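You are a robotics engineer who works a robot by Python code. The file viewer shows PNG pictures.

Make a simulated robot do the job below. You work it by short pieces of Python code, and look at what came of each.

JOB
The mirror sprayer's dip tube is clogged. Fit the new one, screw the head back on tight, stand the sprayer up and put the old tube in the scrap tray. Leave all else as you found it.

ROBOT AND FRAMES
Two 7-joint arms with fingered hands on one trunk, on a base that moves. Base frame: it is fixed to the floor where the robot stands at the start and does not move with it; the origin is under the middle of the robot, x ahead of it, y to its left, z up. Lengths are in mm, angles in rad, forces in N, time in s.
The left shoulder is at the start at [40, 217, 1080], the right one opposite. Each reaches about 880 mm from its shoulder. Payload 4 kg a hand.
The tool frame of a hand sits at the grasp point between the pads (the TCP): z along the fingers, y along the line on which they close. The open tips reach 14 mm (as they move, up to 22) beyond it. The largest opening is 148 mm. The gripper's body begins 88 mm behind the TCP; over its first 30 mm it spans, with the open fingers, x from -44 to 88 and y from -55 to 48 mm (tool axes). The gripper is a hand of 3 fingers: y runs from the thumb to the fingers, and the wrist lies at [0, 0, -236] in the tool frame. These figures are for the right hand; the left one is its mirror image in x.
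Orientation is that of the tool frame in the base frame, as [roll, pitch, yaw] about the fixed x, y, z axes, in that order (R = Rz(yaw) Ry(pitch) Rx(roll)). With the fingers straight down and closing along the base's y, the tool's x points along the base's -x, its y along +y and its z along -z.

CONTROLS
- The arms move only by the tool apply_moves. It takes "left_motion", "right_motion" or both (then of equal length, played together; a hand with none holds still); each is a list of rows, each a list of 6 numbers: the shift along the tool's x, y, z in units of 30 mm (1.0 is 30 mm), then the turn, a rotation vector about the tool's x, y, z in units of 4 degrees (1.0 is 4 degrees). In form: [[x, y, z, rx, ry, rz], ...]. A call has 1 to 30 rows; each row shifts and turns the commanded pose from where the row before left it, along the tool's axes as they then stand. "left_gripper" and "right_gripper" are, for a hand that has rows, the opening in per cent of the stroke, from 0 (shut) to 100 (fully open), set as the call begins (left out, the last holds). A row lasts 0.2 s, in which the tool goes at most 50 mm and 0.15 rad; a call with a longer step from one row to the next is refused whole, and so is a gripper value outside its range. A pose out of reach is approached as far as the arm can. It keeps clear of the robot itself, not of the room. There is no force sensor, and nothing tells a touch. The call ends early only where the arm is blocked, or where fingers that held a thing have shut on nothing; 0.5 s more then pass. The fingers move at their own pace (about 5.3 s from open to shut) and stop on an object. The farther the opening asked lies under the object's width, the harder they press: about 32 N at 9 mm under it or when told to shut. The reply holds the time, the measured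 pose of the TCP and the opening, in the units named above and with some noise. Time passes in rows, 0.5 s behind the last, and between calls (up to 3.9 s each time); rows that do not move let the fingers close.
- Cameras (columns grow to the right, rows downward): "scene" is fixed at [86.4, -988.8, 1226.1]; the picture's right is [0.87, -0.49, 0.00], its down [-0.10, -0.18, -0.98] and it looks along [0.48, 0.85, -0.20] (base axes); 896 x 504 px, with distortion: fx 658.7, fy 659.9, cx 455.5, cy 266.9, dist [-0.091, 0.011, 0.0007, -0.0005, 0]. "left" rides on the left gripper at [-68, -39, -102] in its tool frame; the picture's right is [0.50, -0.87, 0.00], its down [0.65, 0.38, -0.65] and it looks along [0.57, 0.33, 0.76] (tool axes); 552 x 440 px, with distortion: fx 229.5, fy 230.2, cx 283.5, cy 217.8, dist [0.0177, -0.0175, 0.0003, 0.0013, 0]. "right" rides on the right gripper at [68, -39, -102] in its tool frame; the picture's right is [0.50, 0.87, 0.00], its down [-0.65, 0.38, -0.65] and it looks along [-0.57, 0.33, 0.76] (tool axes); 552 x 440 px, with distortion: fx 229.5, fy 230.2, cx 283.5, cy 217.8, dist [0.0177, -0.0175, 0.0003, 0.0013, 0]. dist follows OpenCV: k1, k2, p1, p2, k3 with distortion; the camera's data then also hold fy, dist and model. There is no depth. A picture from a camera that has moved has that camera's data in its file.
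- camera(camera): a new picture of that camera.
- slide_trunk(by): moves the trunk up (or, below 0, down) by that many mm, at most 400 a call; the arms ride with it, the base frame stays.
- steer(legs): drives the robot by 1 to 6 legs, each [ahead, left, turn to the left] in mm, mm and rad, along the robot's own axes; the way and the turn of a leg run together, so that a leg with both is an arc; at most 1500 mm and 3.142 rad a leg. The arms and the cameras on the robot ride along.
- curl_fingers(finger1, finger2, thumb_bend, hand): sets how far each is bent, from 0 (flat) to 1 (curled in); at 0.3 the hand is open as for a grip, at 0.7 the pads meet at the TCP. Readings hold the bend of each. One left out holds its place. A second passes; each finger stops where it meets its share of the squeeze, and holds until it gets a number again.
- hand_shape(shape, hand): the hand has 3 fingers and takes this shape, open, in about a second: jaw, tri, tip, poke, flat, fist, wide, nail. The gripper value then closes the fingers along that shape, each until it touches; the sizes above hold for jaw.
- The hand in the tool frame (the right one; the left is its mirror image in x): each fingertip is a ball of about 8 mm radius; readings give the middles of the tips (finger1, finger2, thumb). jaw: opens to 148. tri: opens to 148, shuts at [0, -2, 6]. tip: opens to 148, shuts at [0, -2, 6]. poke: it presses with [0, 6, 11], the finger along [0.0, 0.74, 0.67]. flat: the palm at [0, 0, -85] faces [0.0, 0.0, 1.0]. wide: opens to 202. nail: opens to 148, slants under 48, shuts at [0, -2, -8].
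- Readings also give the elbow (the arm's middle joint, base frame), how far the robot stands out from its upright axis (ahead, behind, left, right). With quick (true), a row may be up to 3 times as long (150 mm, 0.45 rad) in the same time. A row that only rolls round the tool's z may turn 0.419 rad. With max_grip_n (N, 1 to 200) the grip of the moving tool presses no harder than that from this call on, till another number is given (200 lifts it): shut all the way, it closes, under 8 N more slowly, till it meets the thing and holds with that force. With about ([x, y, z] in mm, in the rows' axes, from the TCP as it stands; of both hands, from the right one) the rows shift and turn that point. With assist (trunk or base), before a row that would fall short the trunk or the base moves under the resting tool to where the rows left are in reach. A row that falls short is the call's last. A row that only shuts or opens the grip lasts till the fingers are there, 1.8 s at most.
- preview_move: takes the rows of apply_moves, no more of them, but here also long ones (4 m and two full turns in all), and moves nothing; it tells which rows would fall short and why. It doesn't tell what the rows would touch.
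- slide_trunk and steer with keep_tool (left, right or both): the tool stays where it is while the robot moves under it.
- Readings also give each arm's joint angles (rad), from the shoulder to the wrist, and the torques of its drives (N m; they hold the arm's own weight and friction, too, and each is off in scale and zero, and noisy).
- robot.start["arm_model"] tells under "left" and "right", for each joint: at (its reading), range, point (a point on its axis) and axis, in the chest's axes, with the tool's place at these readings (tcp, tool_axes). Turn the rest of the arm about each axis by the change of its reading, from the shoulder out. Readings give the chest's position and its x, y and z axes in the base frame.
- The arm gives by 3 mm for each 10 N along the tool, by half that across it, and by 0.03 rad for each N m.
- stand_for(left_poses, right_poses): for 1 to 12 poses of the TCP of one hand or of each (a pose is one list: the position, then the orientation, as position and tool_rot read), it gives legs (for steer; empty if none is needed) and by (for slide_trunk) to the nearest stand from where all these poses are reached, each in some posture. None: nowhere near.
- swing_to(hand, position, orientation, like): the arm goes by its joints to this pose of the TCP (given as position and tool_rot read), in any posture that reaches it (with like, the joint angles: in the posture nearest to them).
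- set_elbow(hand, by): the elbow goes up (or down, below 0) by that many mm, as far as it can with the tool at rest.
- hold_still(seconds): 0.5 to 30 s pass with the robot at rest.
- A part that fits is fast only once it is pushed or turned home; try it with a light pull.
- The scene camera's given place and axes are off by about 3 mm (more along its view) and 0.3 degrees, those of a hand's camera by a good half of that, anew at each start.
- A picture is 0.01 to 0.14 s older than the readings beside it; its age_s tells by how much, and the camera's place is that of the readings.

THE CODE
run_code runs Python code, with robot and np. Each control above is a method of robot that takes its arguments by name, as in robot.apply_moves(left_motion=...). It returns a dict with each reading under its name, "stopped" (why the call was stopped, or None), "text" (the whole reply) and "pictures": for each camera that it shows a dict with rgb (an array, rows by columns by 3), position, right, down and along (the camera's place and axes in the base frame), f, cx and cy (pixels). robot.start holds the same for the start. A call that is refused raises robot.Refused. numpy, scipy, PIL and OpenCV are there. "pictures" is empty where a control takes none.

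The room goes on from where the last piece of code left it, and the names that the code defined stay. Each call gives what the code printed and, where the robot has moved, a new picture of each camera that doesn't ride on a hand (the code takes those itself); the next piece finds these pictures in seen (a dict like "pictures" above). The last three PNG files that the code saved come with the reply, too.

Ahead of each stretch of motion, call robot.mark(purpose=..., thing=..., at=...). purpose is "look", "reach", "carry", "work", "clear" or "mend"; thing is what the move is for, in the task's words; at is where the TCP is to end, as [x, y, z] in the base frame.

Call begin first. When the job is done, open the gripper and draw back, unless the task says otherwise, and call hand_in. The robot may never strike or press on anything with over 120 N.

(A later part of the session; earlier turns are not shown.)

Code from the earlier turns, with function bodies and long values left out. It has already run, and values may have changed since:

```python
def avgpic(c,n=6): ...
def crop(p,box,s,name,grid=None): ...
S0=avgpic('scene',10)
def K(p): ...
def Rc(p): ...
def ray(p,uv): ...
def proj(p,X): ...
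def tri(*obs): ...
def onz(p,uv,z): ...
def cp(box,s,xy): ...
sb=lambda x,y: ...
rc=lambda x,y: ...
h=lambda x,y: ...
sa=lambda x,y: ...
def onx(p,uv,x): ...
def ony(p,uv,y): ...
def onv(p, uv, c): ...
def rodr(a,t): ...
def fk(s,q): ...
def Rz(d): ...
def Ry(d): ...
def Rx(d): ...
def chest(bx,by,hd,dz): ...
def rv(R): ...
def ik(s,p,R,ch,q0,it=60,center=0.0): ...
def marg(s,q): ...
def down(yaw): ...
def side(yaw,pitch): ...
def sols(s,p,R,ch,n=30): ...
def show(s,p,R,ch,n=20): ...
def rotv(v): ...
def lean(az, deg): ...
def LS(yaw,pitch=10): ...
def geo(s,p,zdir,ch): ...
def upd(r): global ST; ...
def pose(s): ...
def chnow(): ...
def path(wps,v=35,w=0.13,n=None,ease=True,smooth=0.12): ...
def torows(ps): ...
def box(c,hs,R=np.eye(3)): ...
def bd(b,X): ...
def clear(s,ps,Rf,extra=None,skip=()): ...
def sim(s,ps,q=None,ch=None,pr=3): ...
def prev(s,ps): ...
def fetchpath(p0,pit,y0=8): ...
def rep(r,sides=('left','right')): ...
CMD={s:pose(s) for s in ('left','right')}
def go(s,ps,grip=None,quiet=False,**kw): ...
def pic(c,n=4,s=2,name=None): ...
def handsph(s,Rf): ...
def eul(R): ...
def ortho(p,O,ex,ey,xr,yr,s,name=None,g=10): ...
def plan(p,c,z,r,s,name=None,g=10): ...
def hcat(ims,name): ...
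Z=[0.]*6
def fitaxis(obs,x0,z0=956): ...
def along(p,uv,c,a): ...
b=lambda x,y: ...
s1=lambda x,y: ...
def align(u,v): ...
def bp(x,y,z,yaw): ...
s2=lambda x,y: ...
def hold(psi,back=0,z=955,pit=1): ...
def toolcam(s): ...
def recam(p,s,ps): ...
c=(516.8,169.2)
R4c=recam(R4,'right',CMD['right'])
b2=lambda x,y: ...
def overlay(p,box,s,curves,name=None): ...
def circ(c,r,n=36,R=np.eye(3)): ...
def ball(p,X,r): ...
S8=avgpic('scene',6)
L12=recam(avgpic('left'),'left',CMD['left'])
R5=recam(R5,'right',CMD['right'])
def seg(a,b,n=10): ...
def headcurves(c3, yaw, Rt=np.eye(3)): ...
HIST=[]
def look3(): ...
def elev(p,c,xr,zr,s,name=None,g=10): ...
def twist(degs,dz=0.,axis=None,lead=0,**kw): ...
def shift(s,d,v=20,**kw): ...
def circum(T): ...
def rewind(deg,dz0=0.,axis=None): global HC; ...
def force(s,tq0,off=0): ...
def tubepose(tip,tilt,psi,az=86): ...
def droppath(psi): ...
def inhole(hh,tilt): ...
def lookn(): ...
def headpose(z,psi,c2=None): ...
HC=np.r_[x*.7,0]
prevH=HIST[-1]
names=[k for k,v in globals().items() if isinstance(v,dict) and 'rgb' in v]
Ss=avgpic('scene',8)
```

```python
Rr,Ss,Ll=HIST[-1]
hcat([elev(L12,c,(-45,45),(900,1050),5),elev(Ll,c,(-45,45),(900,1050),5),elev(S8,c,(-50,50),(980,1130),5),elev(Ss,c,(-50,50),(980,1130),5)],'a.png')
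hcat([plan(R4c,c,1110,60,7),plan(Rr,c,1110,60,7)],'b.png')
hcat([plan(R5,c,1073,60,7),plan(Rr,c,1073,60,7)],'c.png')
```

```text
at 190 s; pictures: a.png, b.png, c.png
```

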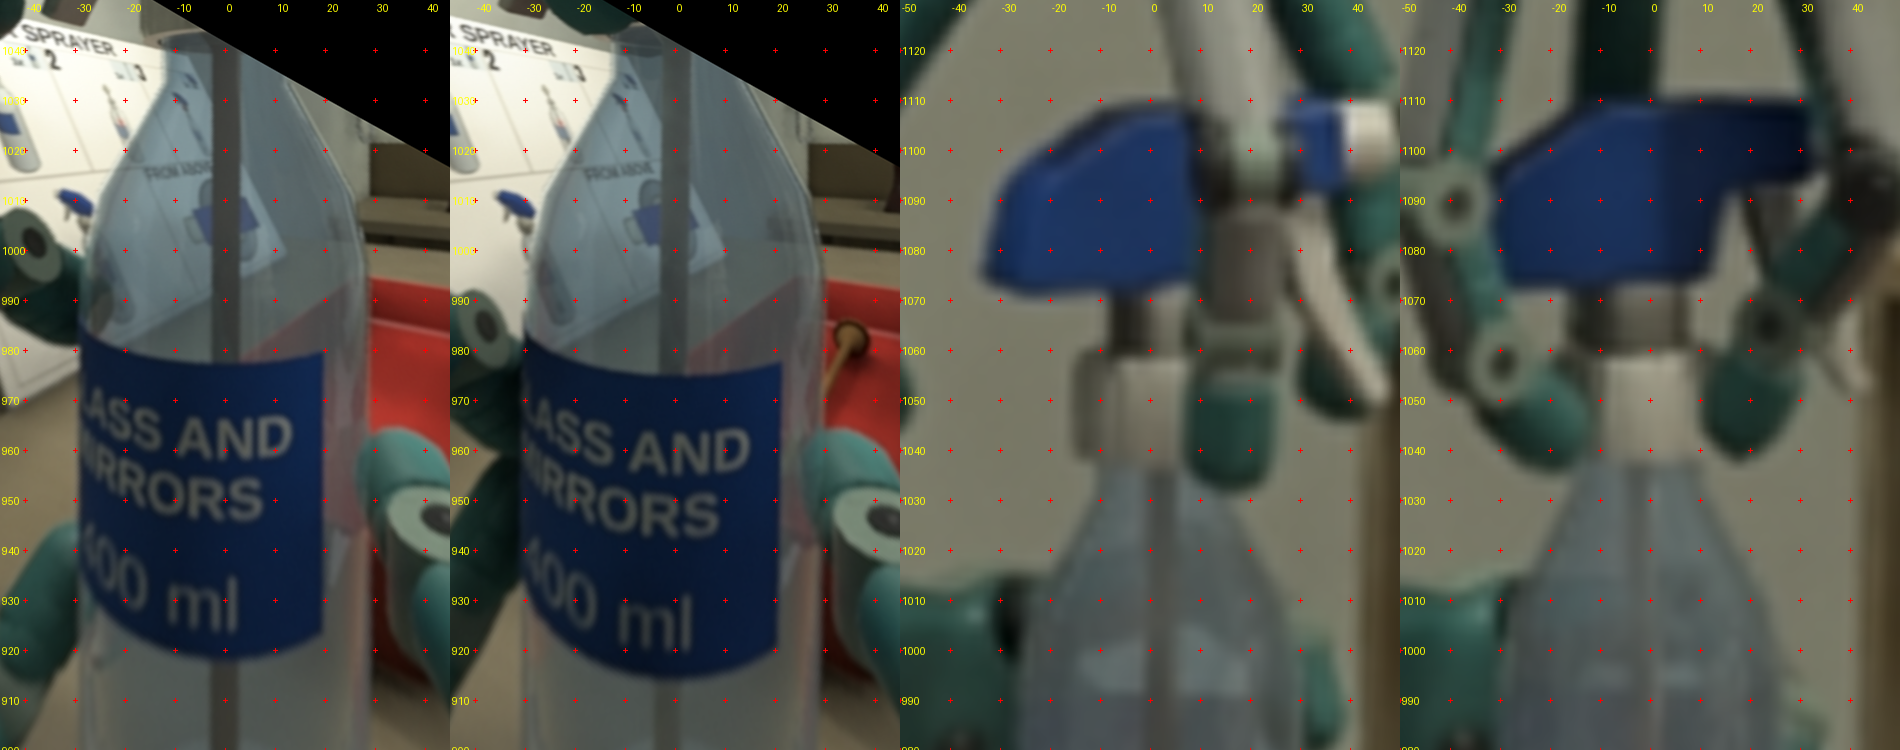

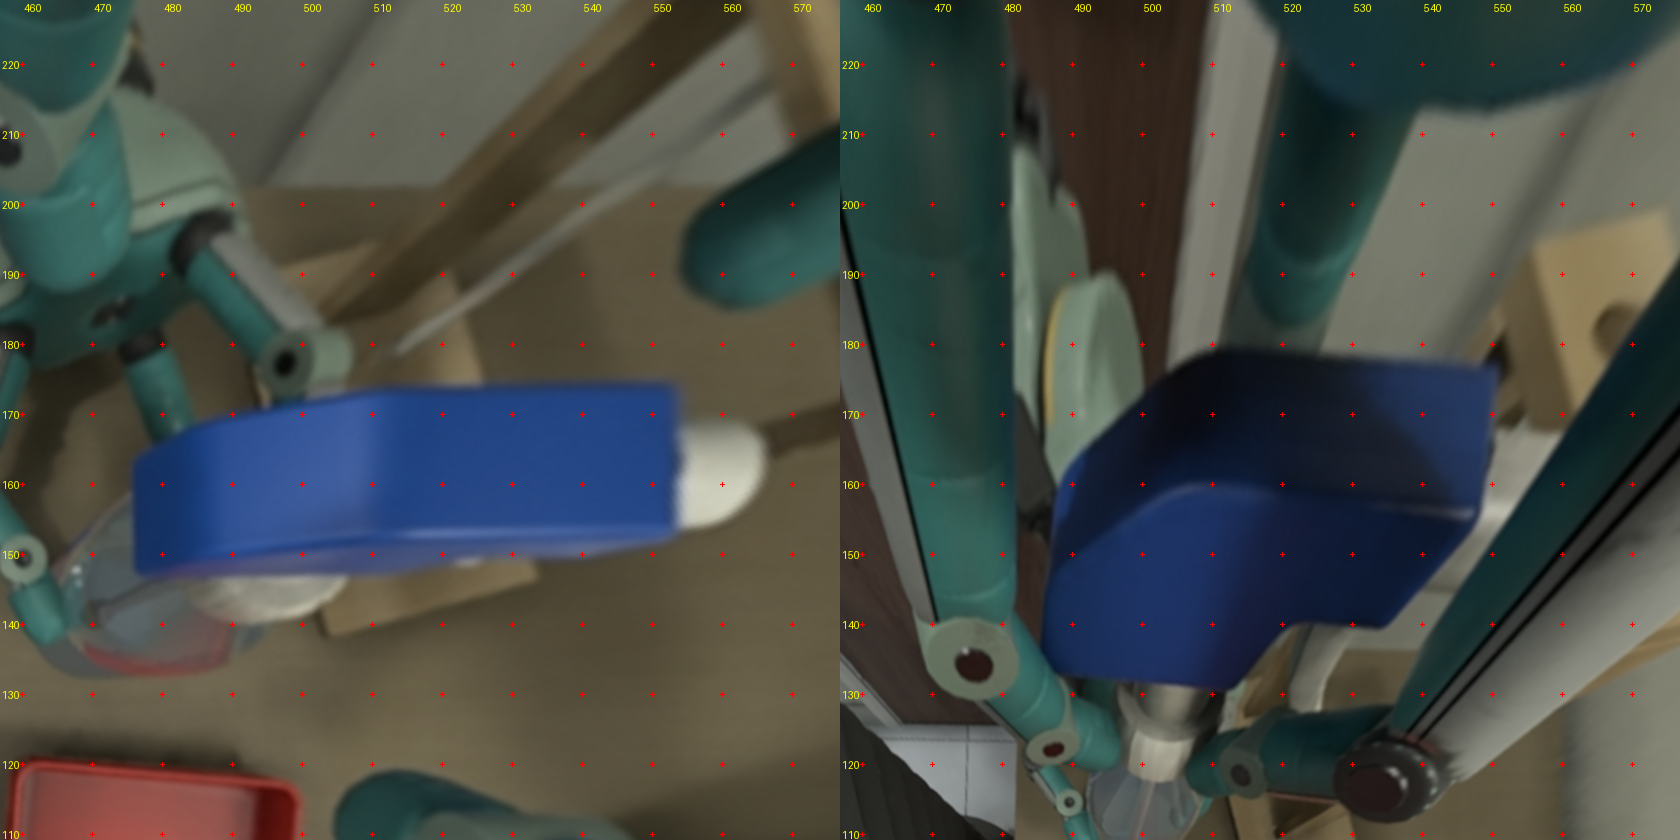

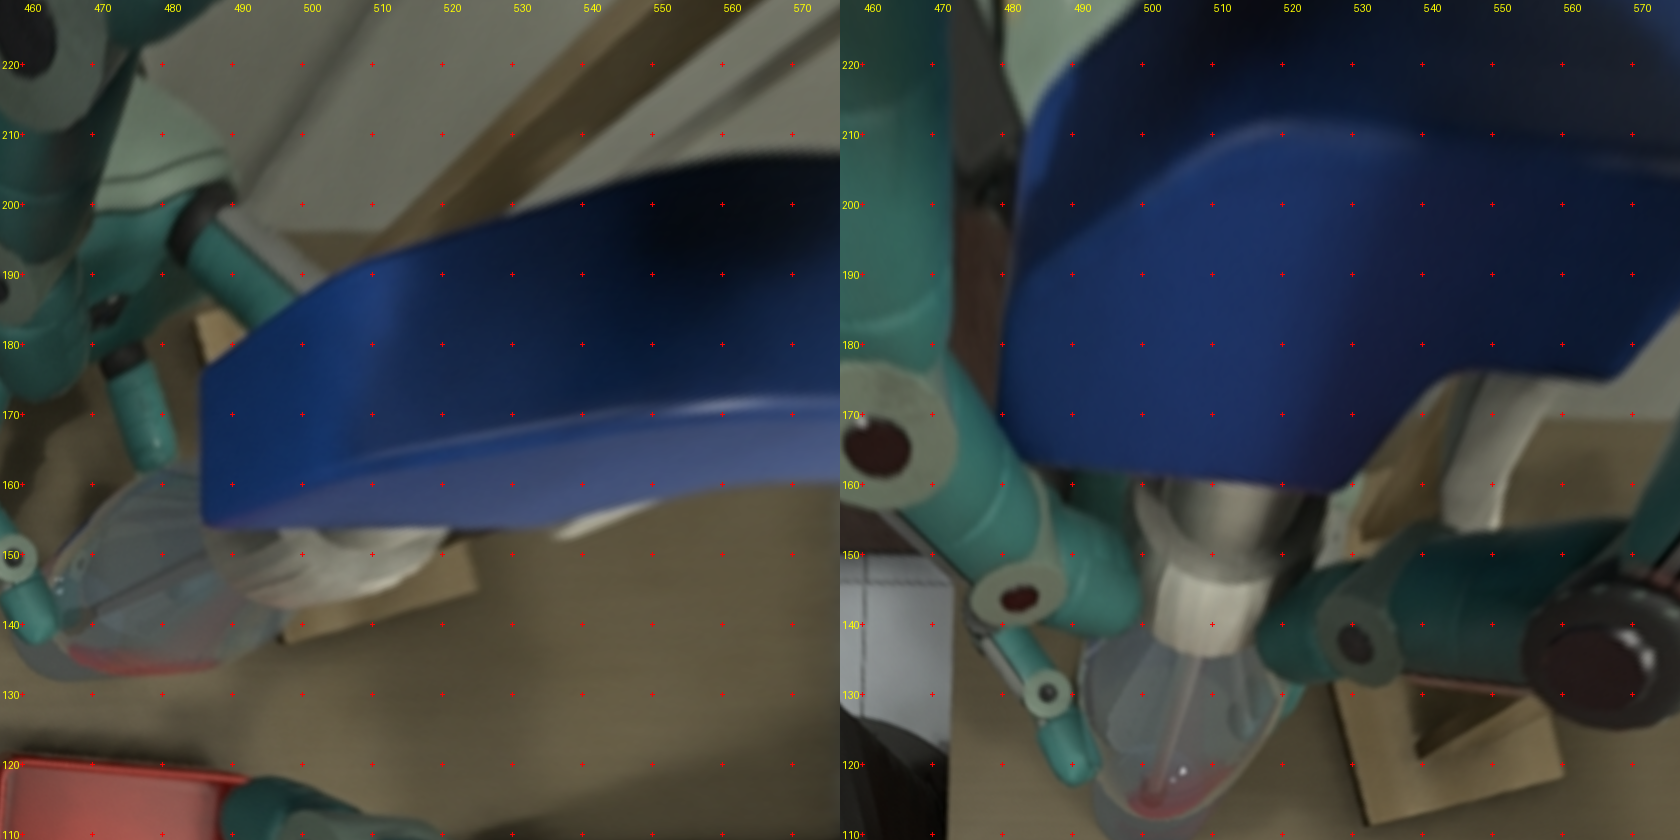

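```python
robot.mark(purpose="clear",thing="sprayer head",at=[450,20,1190])
r=rep(robot.apply_moves(right_motion=[Z],right_gripper=75))
Rr,Ss,Ll=look3()
plan(Rr,c,1060,90,5,'b.png')
```

```text
t 192.2 stopped None chest [85.4, 175.7, 1294.6]
  left [533.0, 177.8, 954.7] [-3.037, 1.549, 1.935] gap 57.9 q [1.007, 0.412, -1.813, 1.445, 0.216, 0.665, 1.977] elb [309.5, 587.6, 1103.9]
     tips [[-8.3, 17.6, -0.9], [9.5, 17.8, -1.3], [0.3, -47.3, 6.0]] tq [10.47, 0.45, 7.25, 0.32, 0.43, 0.67, 0.03]
  right [515.9, 168.9, 1052.9] [-3.133, 0.001, -2.389] gap 108.5 q [1.456, 0.572, -1.436, 2.075, -2.337, 2.08, 1.868] elb [529.6, -110.3, 1261.8]
     tips [[55.3, 30.1, 6.2], [-53.6, 31.6, 6.5], [-0.2, -63.3, 5.8]] tq [15.5, -0.37, 6.93, 1.46, 0.09, -0.22, -0.1]
{"right joints allow a turn about the tool's z of": [1.571, -5.061]}
at 192 s; pictures: scene, t.png, a.png, b.png
```

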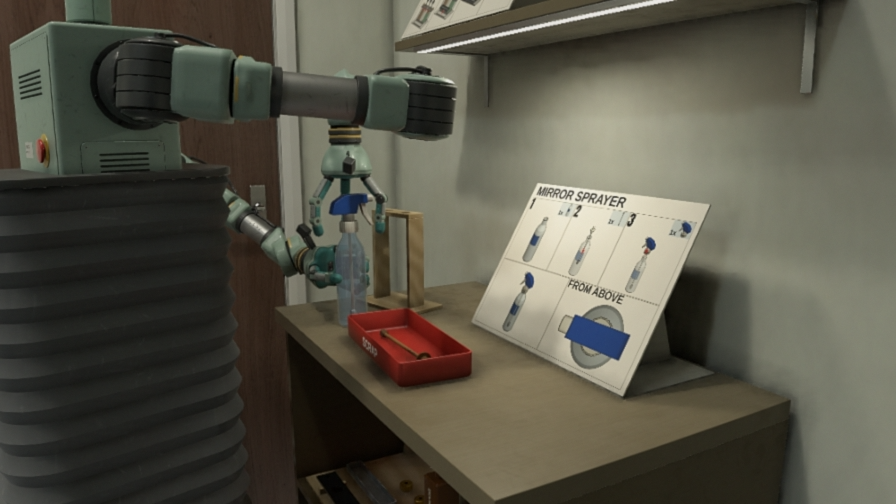

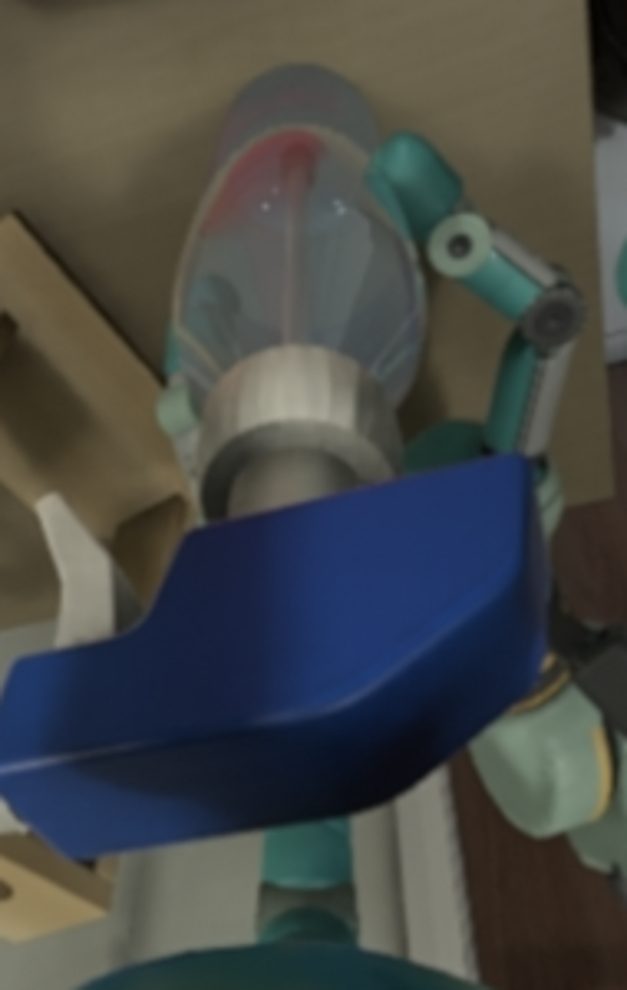

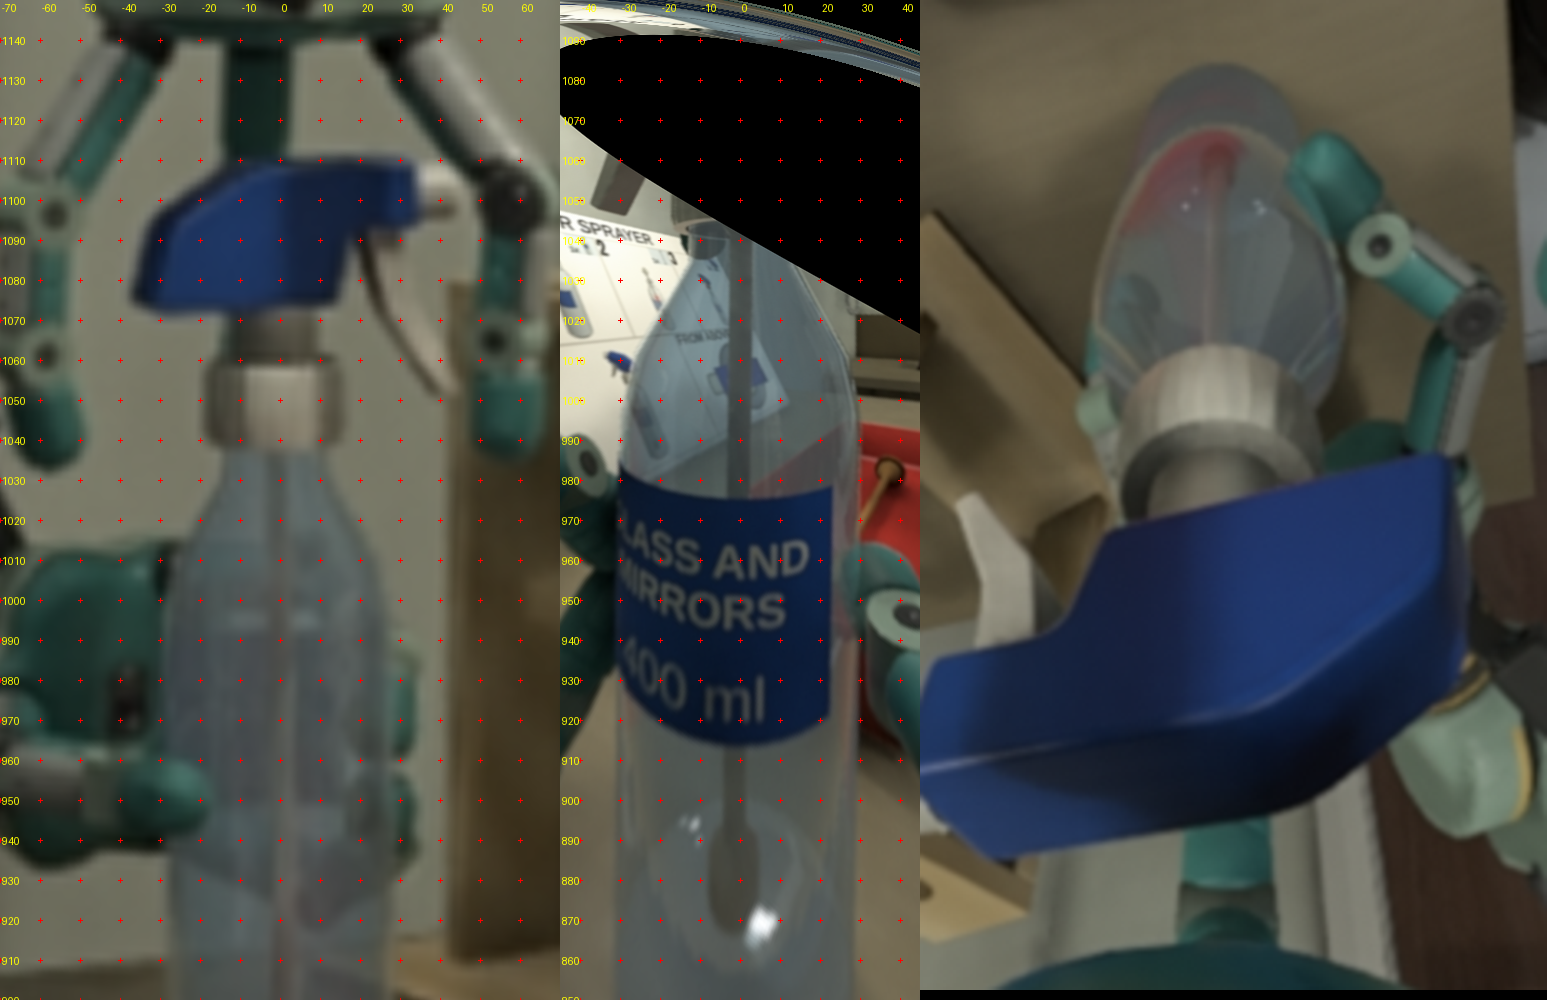

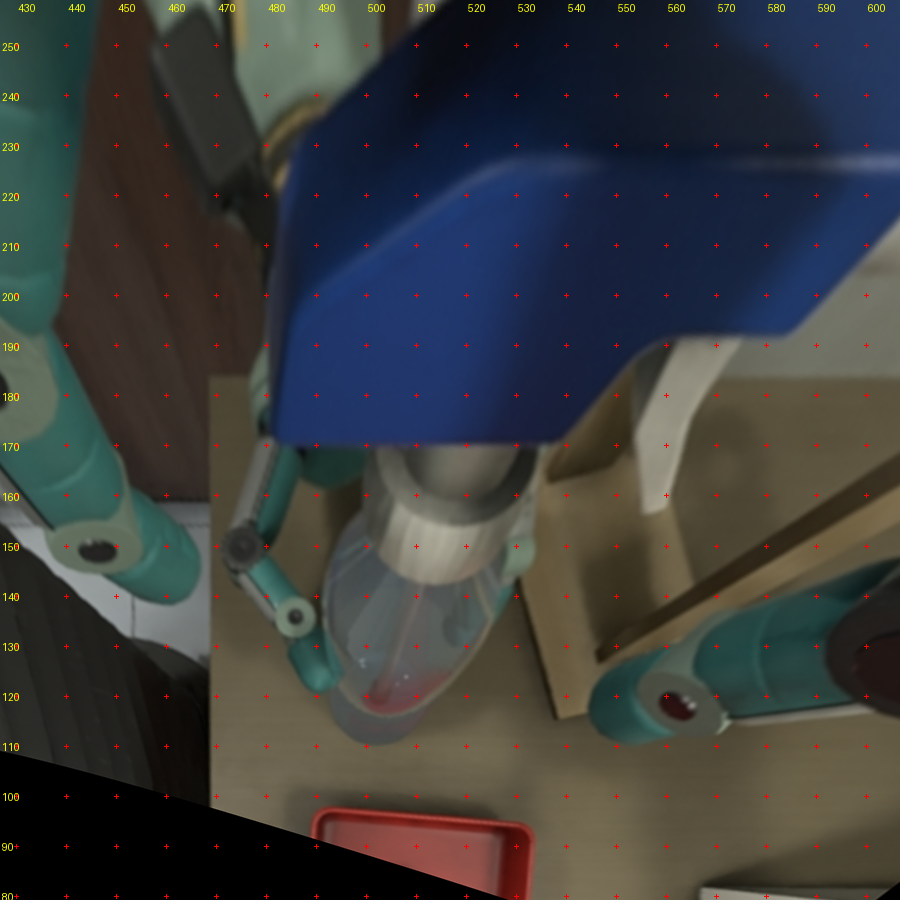

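```python
p,R=CMD['right']
psR=path([(p,R),(p+[0,0,45],R),(p+[0,0,90],R),(np.array([512,120,1172.]),down(40)),(np.array([500,10,1180.]),down(30))],v=28)
for q,_ in psR: print(q.round(1))
prev('right',psR)
```

```text
[ 516.3  169.7 1054.6]
[ 516.3  169.7 1064.6]
[ 516.3  169.7 1083.4]
[ 516.3  169.7 1108.9]
[ 516.3  169.7 1135.6]
[ 515.9  164.6 1153.6]
[ 513.7  139.5 1166.9]
[ 511.4  113.5 1172.9]
[ 509.    89.8 1175.8]
[ 506.4   65.4 1178. ]
[ 503.6   40.2 1179.4]
[ 501.3   20.6 1179.9]
[ 500.   10. 1180.]
every row is in reach
right fingertips at the last pose, as now bent (base frame): [[436.0, 9.0, 1174.0], [530.0, 65.0, 1174.0], [531.0, -45.0, 1175.0]]
at 192 s; pictures: scene
```

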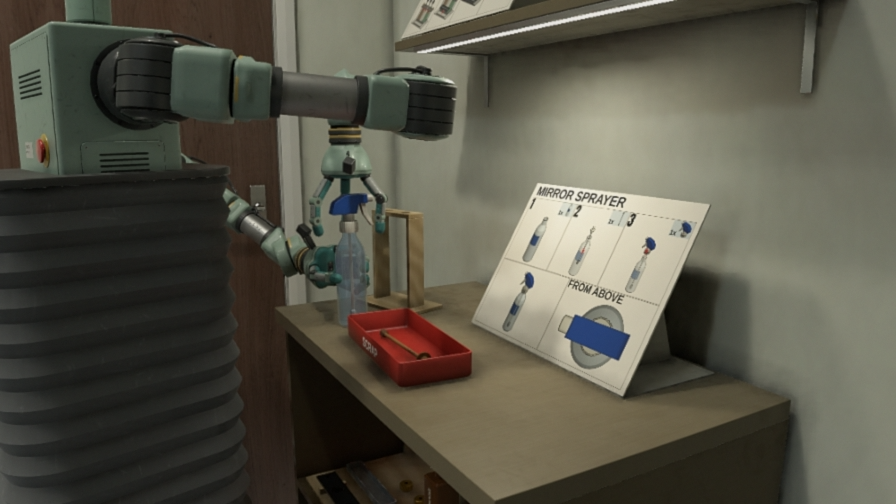

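```python
robot.mark(purpose="clear",thing="sprayer head",at=[500,10,1180])
go('right',psR)
Rr=avgpic('right');Ss=avgpic('scene',6);Ll=avgpic('left')
hcat([elev(Ss,c,(-70,70),(840,1130),3.4),crop(Rr,(0,0,552,440),2.2,'t.png')],'a.png')
crop(Ll,(0,0,552,440),2.2,'b.png')
```

```text
t 195.4 stopped None chest [85.8, 175.2, 1295.7]
  right [499.5, 9.5, 1179.2] [-3.14, 0.0, -2.613] gap 108.5 q [1.733, 1.023, -1.312, 2.241, -2.098, 2.306, 1.73] elb [454.5, -255.6, 1341.0]
     tips [[55.1, 32.8, 5.8], [-53.6, 31.6, 6.5], [-0.2, -63.3, 5.8]] tq [12.08, -1.96, 6.22, -0.02, 0.08, -0.18, -0.09]
{"right joints allow a turn about the tool's z of": [1.571, -4.887]}
  err [-0.5 -0.5 -0.8] [-0.08 -0.05  0.29]
at 195 s; pictures: scene, t.png, a.png, b.png
```

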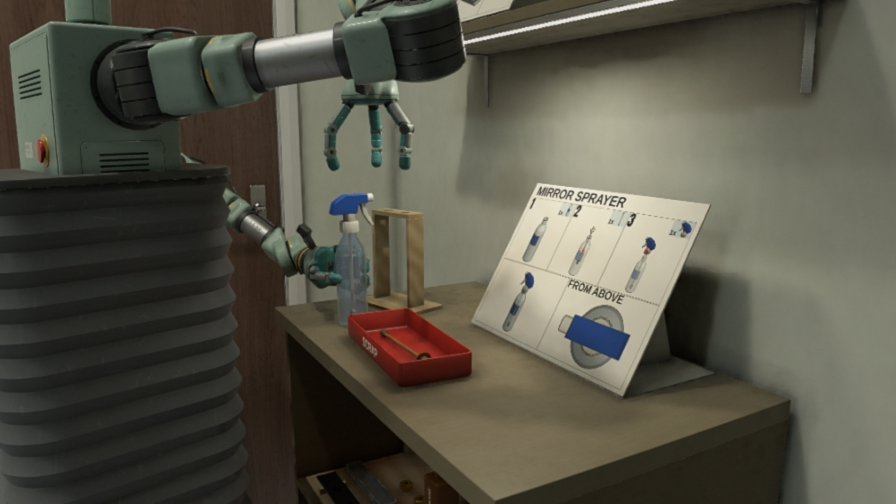

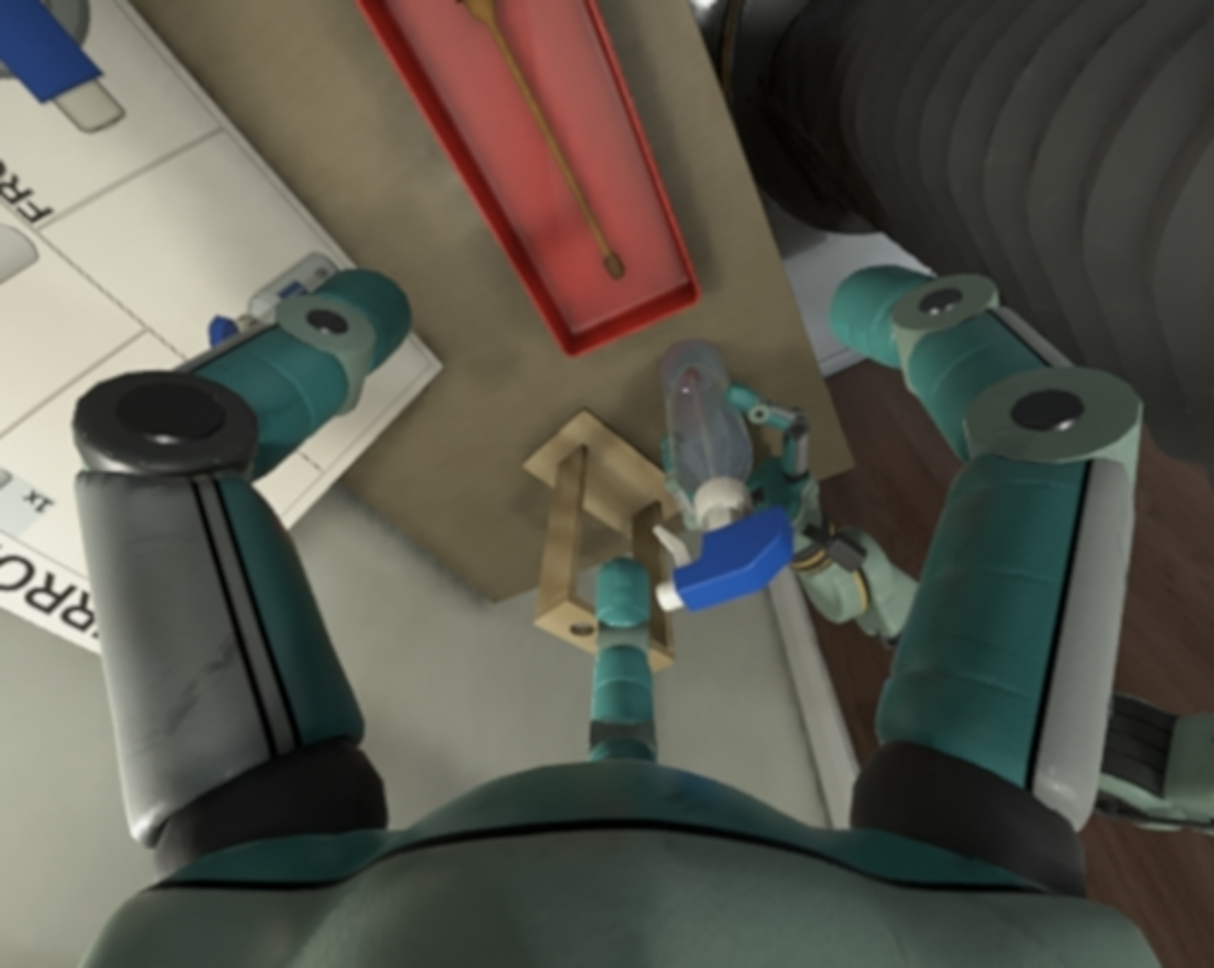

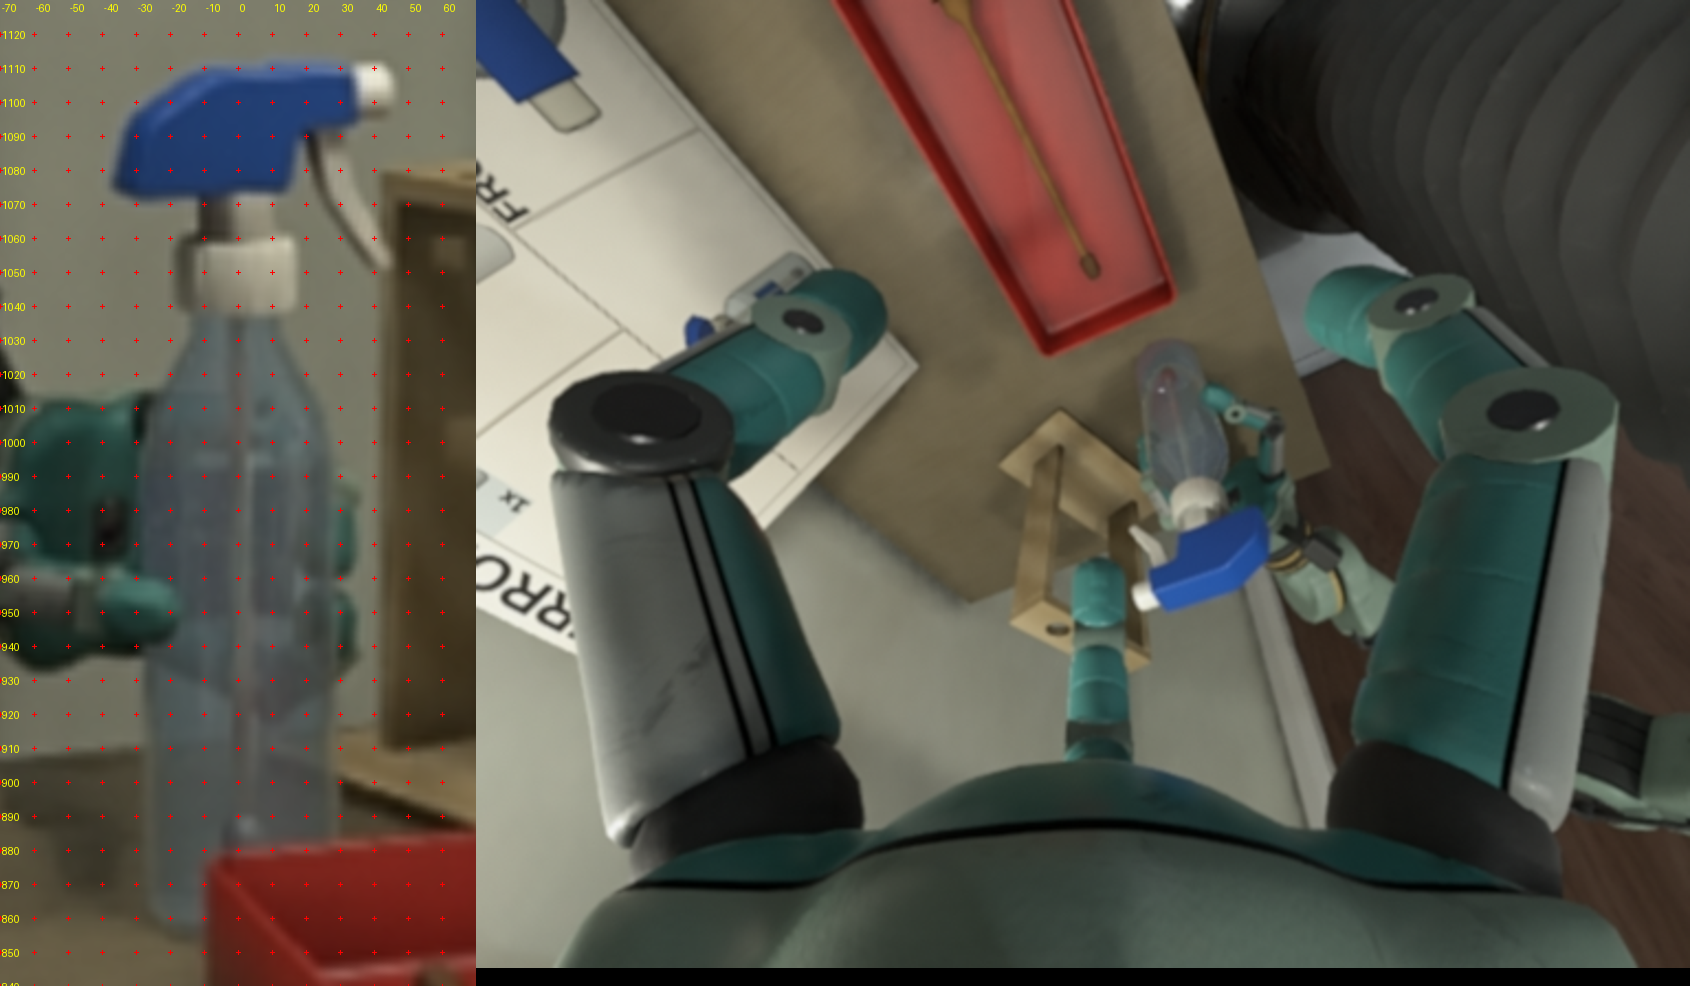

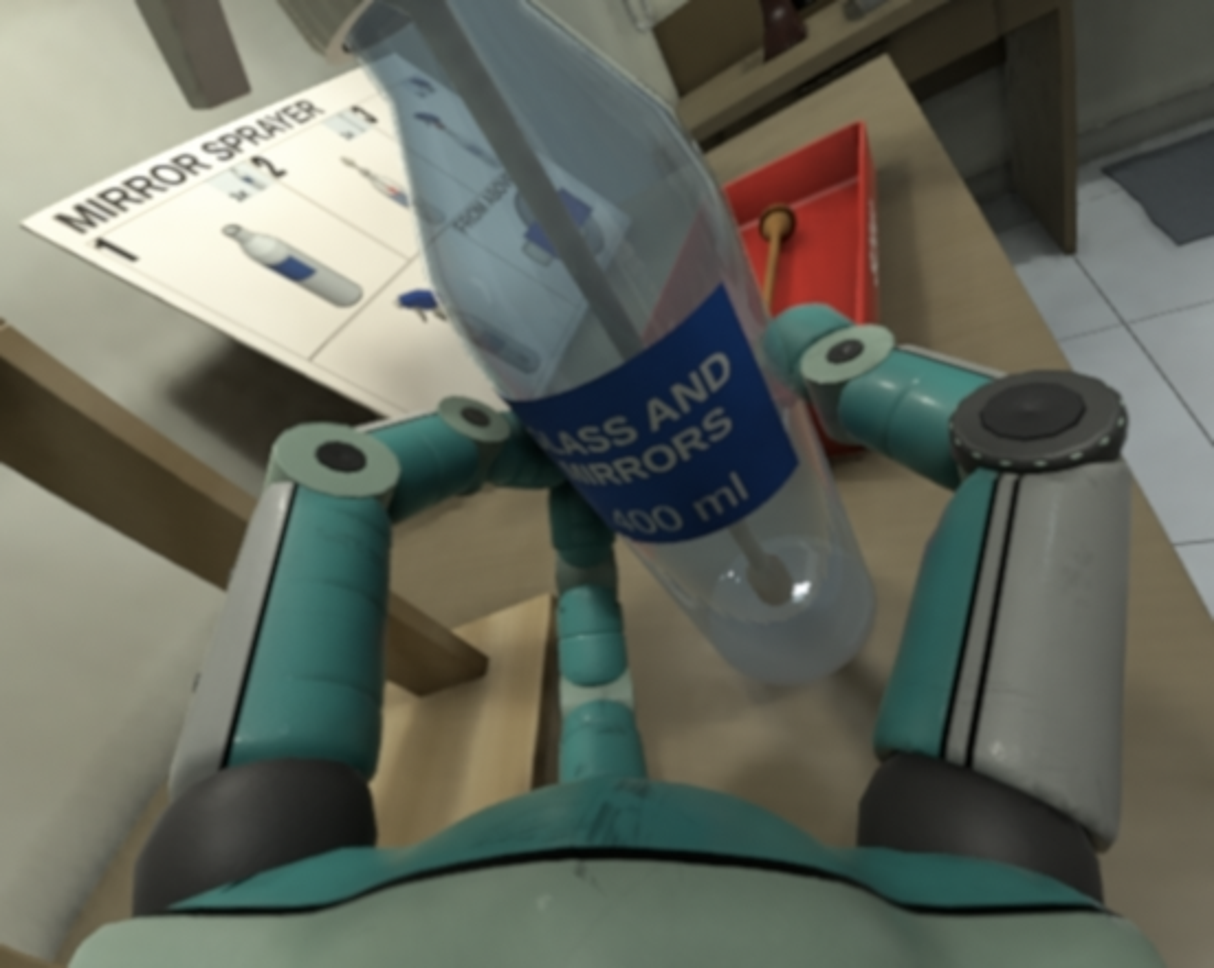

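```python
psL=path([CMD['left'],hold(-75,50,957),hold(-75,120,975)],v=22)
print(psL[-1][0]);prev('left',psL);print(clear('left',psL,68))
robot.mark(purpose="clear",thing="sprayer",at=[float(v) for v in psL[-1][0].round()])
r=rep(robot.apply_moves(left_motion=[Z],left_gripper=82))
Rr=avgpic('right');Ss=avgpic('scene',6);Ll=avgpic('left')
hcat([elev(Ss,c,(-70,70),(840,1130),3.4),crop(Rr,(230,130,430,310),5,'t.png')],'a.png')
crop(Ll,(0,0,552,440),2.2,'b.png')
```

```text
[500.213 290.983 977.129]
every row is in reach
left fingertips at the last pose, as now bent (base frame): [[517.0, 297.0, 984.0], [517.0, 297.0, 967.0], [456.0, 273.0, 976.0]]
{'table': (23, 0, 1), 'stand': (65, 5, 1), 'standbase': (46, 0, 1), 'tray': (66, 0, 10), 'bottle': (5, 0, 1)}
t 197.1 stopped None chest [85.7, 175.1, 1295.7]
  left [532.1, 174.7, 954.6] [-3.036, 1.553, 1.938] gap 122.5 q [1.009, 0.41, -1.813, 1.443, 0.216, 0.667, 1.977] elb [309.9, 581.0, 1107.3]
     tips [[-58.9, 34.6, 6.2], [58.5, 33.8, 5.6], [0.3, -68.9, 6.5]] tq [10.82, 0.64, 6.41, 0.71, 0.45, 0.59, -0.04]
  right [499.4, 9.5, 1179.3] [-3.14, 0.002, -2.613] gap 108.5 q [1.735, 1.023, -1.312, 2.241, -2.098, 2.306, 1.73] elb [454.5, -255.6, 1341.0]
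     tips [[55.1, 32.8, 5.8], [-53.6, 31.6, 6.5], [-0.2, -63.3, 5.8]] tq [11.77, -1.46, 6.29, -0.21, 0.13, -0.23, -0.08]
{"left joints allow a turn about the tool's z of": [5.76, -1.571]}
at 197 s; pictures: scene, t.png, a.png, b.png
```

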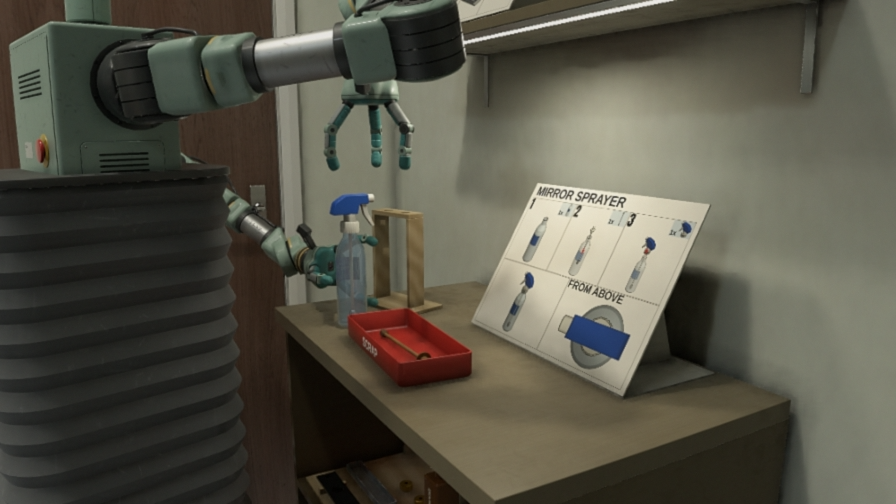

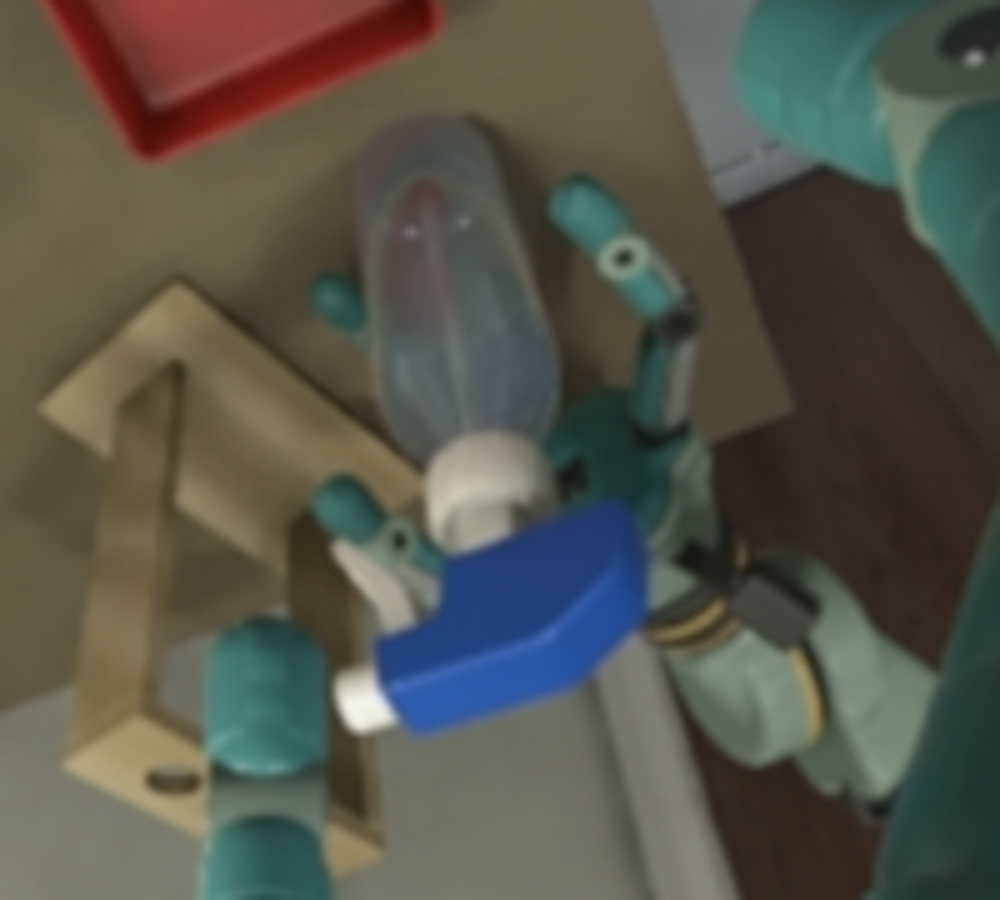

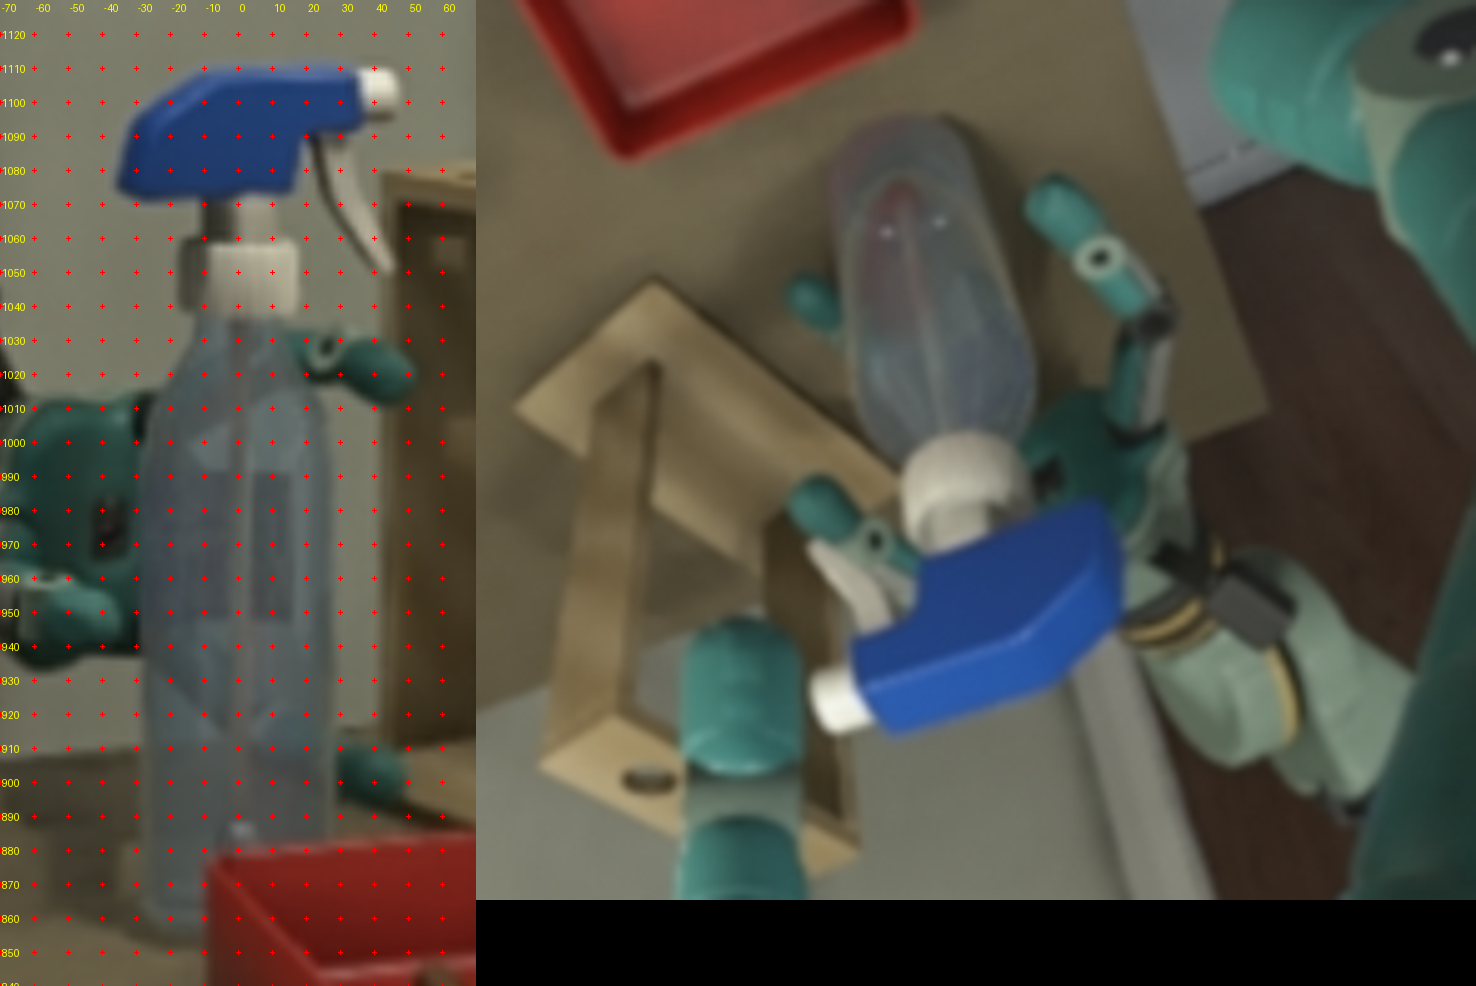

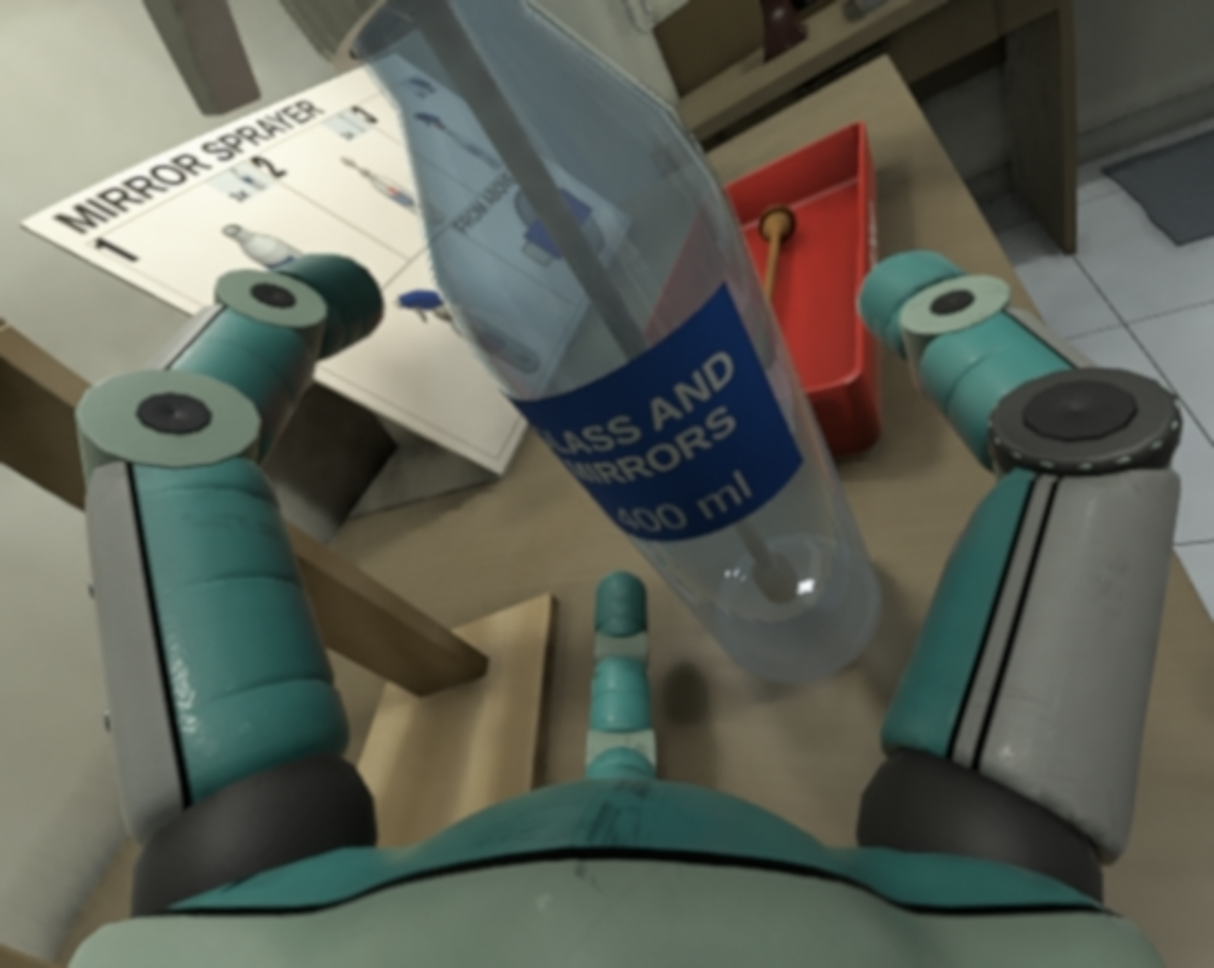

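```python
robot.mark(purpose="clear",thing="sprayer",at=[float(v) for v in psL[-1][0].round()])
go('left',psL)
Rr=avgpic('right');Ss=avgpic('scene',6);Ll=avgpic('left')
hcat([crop(S0,(260,160,730,420),2,'t.png'),crop(Ss,(260,160,730,420),2,'t.png')],'c.png')
hcat([elev(Ss,c,(-70,70),(840,1130),3.4),crop(Rr,(0,0,552,440),2.2,'a.png')],'a.png')
crop(Ll,(0,0,552,440),2.2,'b.png')
```

```text
t 199.1 stopped None chest [84.7, 175.1, 1296.6]
  left [500.1, 291.0, 976.5] [-3.006, 1.551, 1.967] gap 122.3 q [1.086, 0.681, -1.881, 1.56, 0.115, 0.855, 1.977] elb [262.9, 663.5, 1150.3]
     tips [[-58.9, 34.6, 6.2], [58.5, 33.8, 5.6], [0.3, -68.9, 6.5]] tq [10.07, 3.03, 6.8, 0.59, 0.43, 0.57, -0.03]
{"left joints allow a turn about the tool's z of": [5.76, -1.571]}
  err [-0.1  0.  -0.6] [ 0.08  0.18 -0.07]
at 199 s; pictures: scene, c.png, a.png, b.png
```

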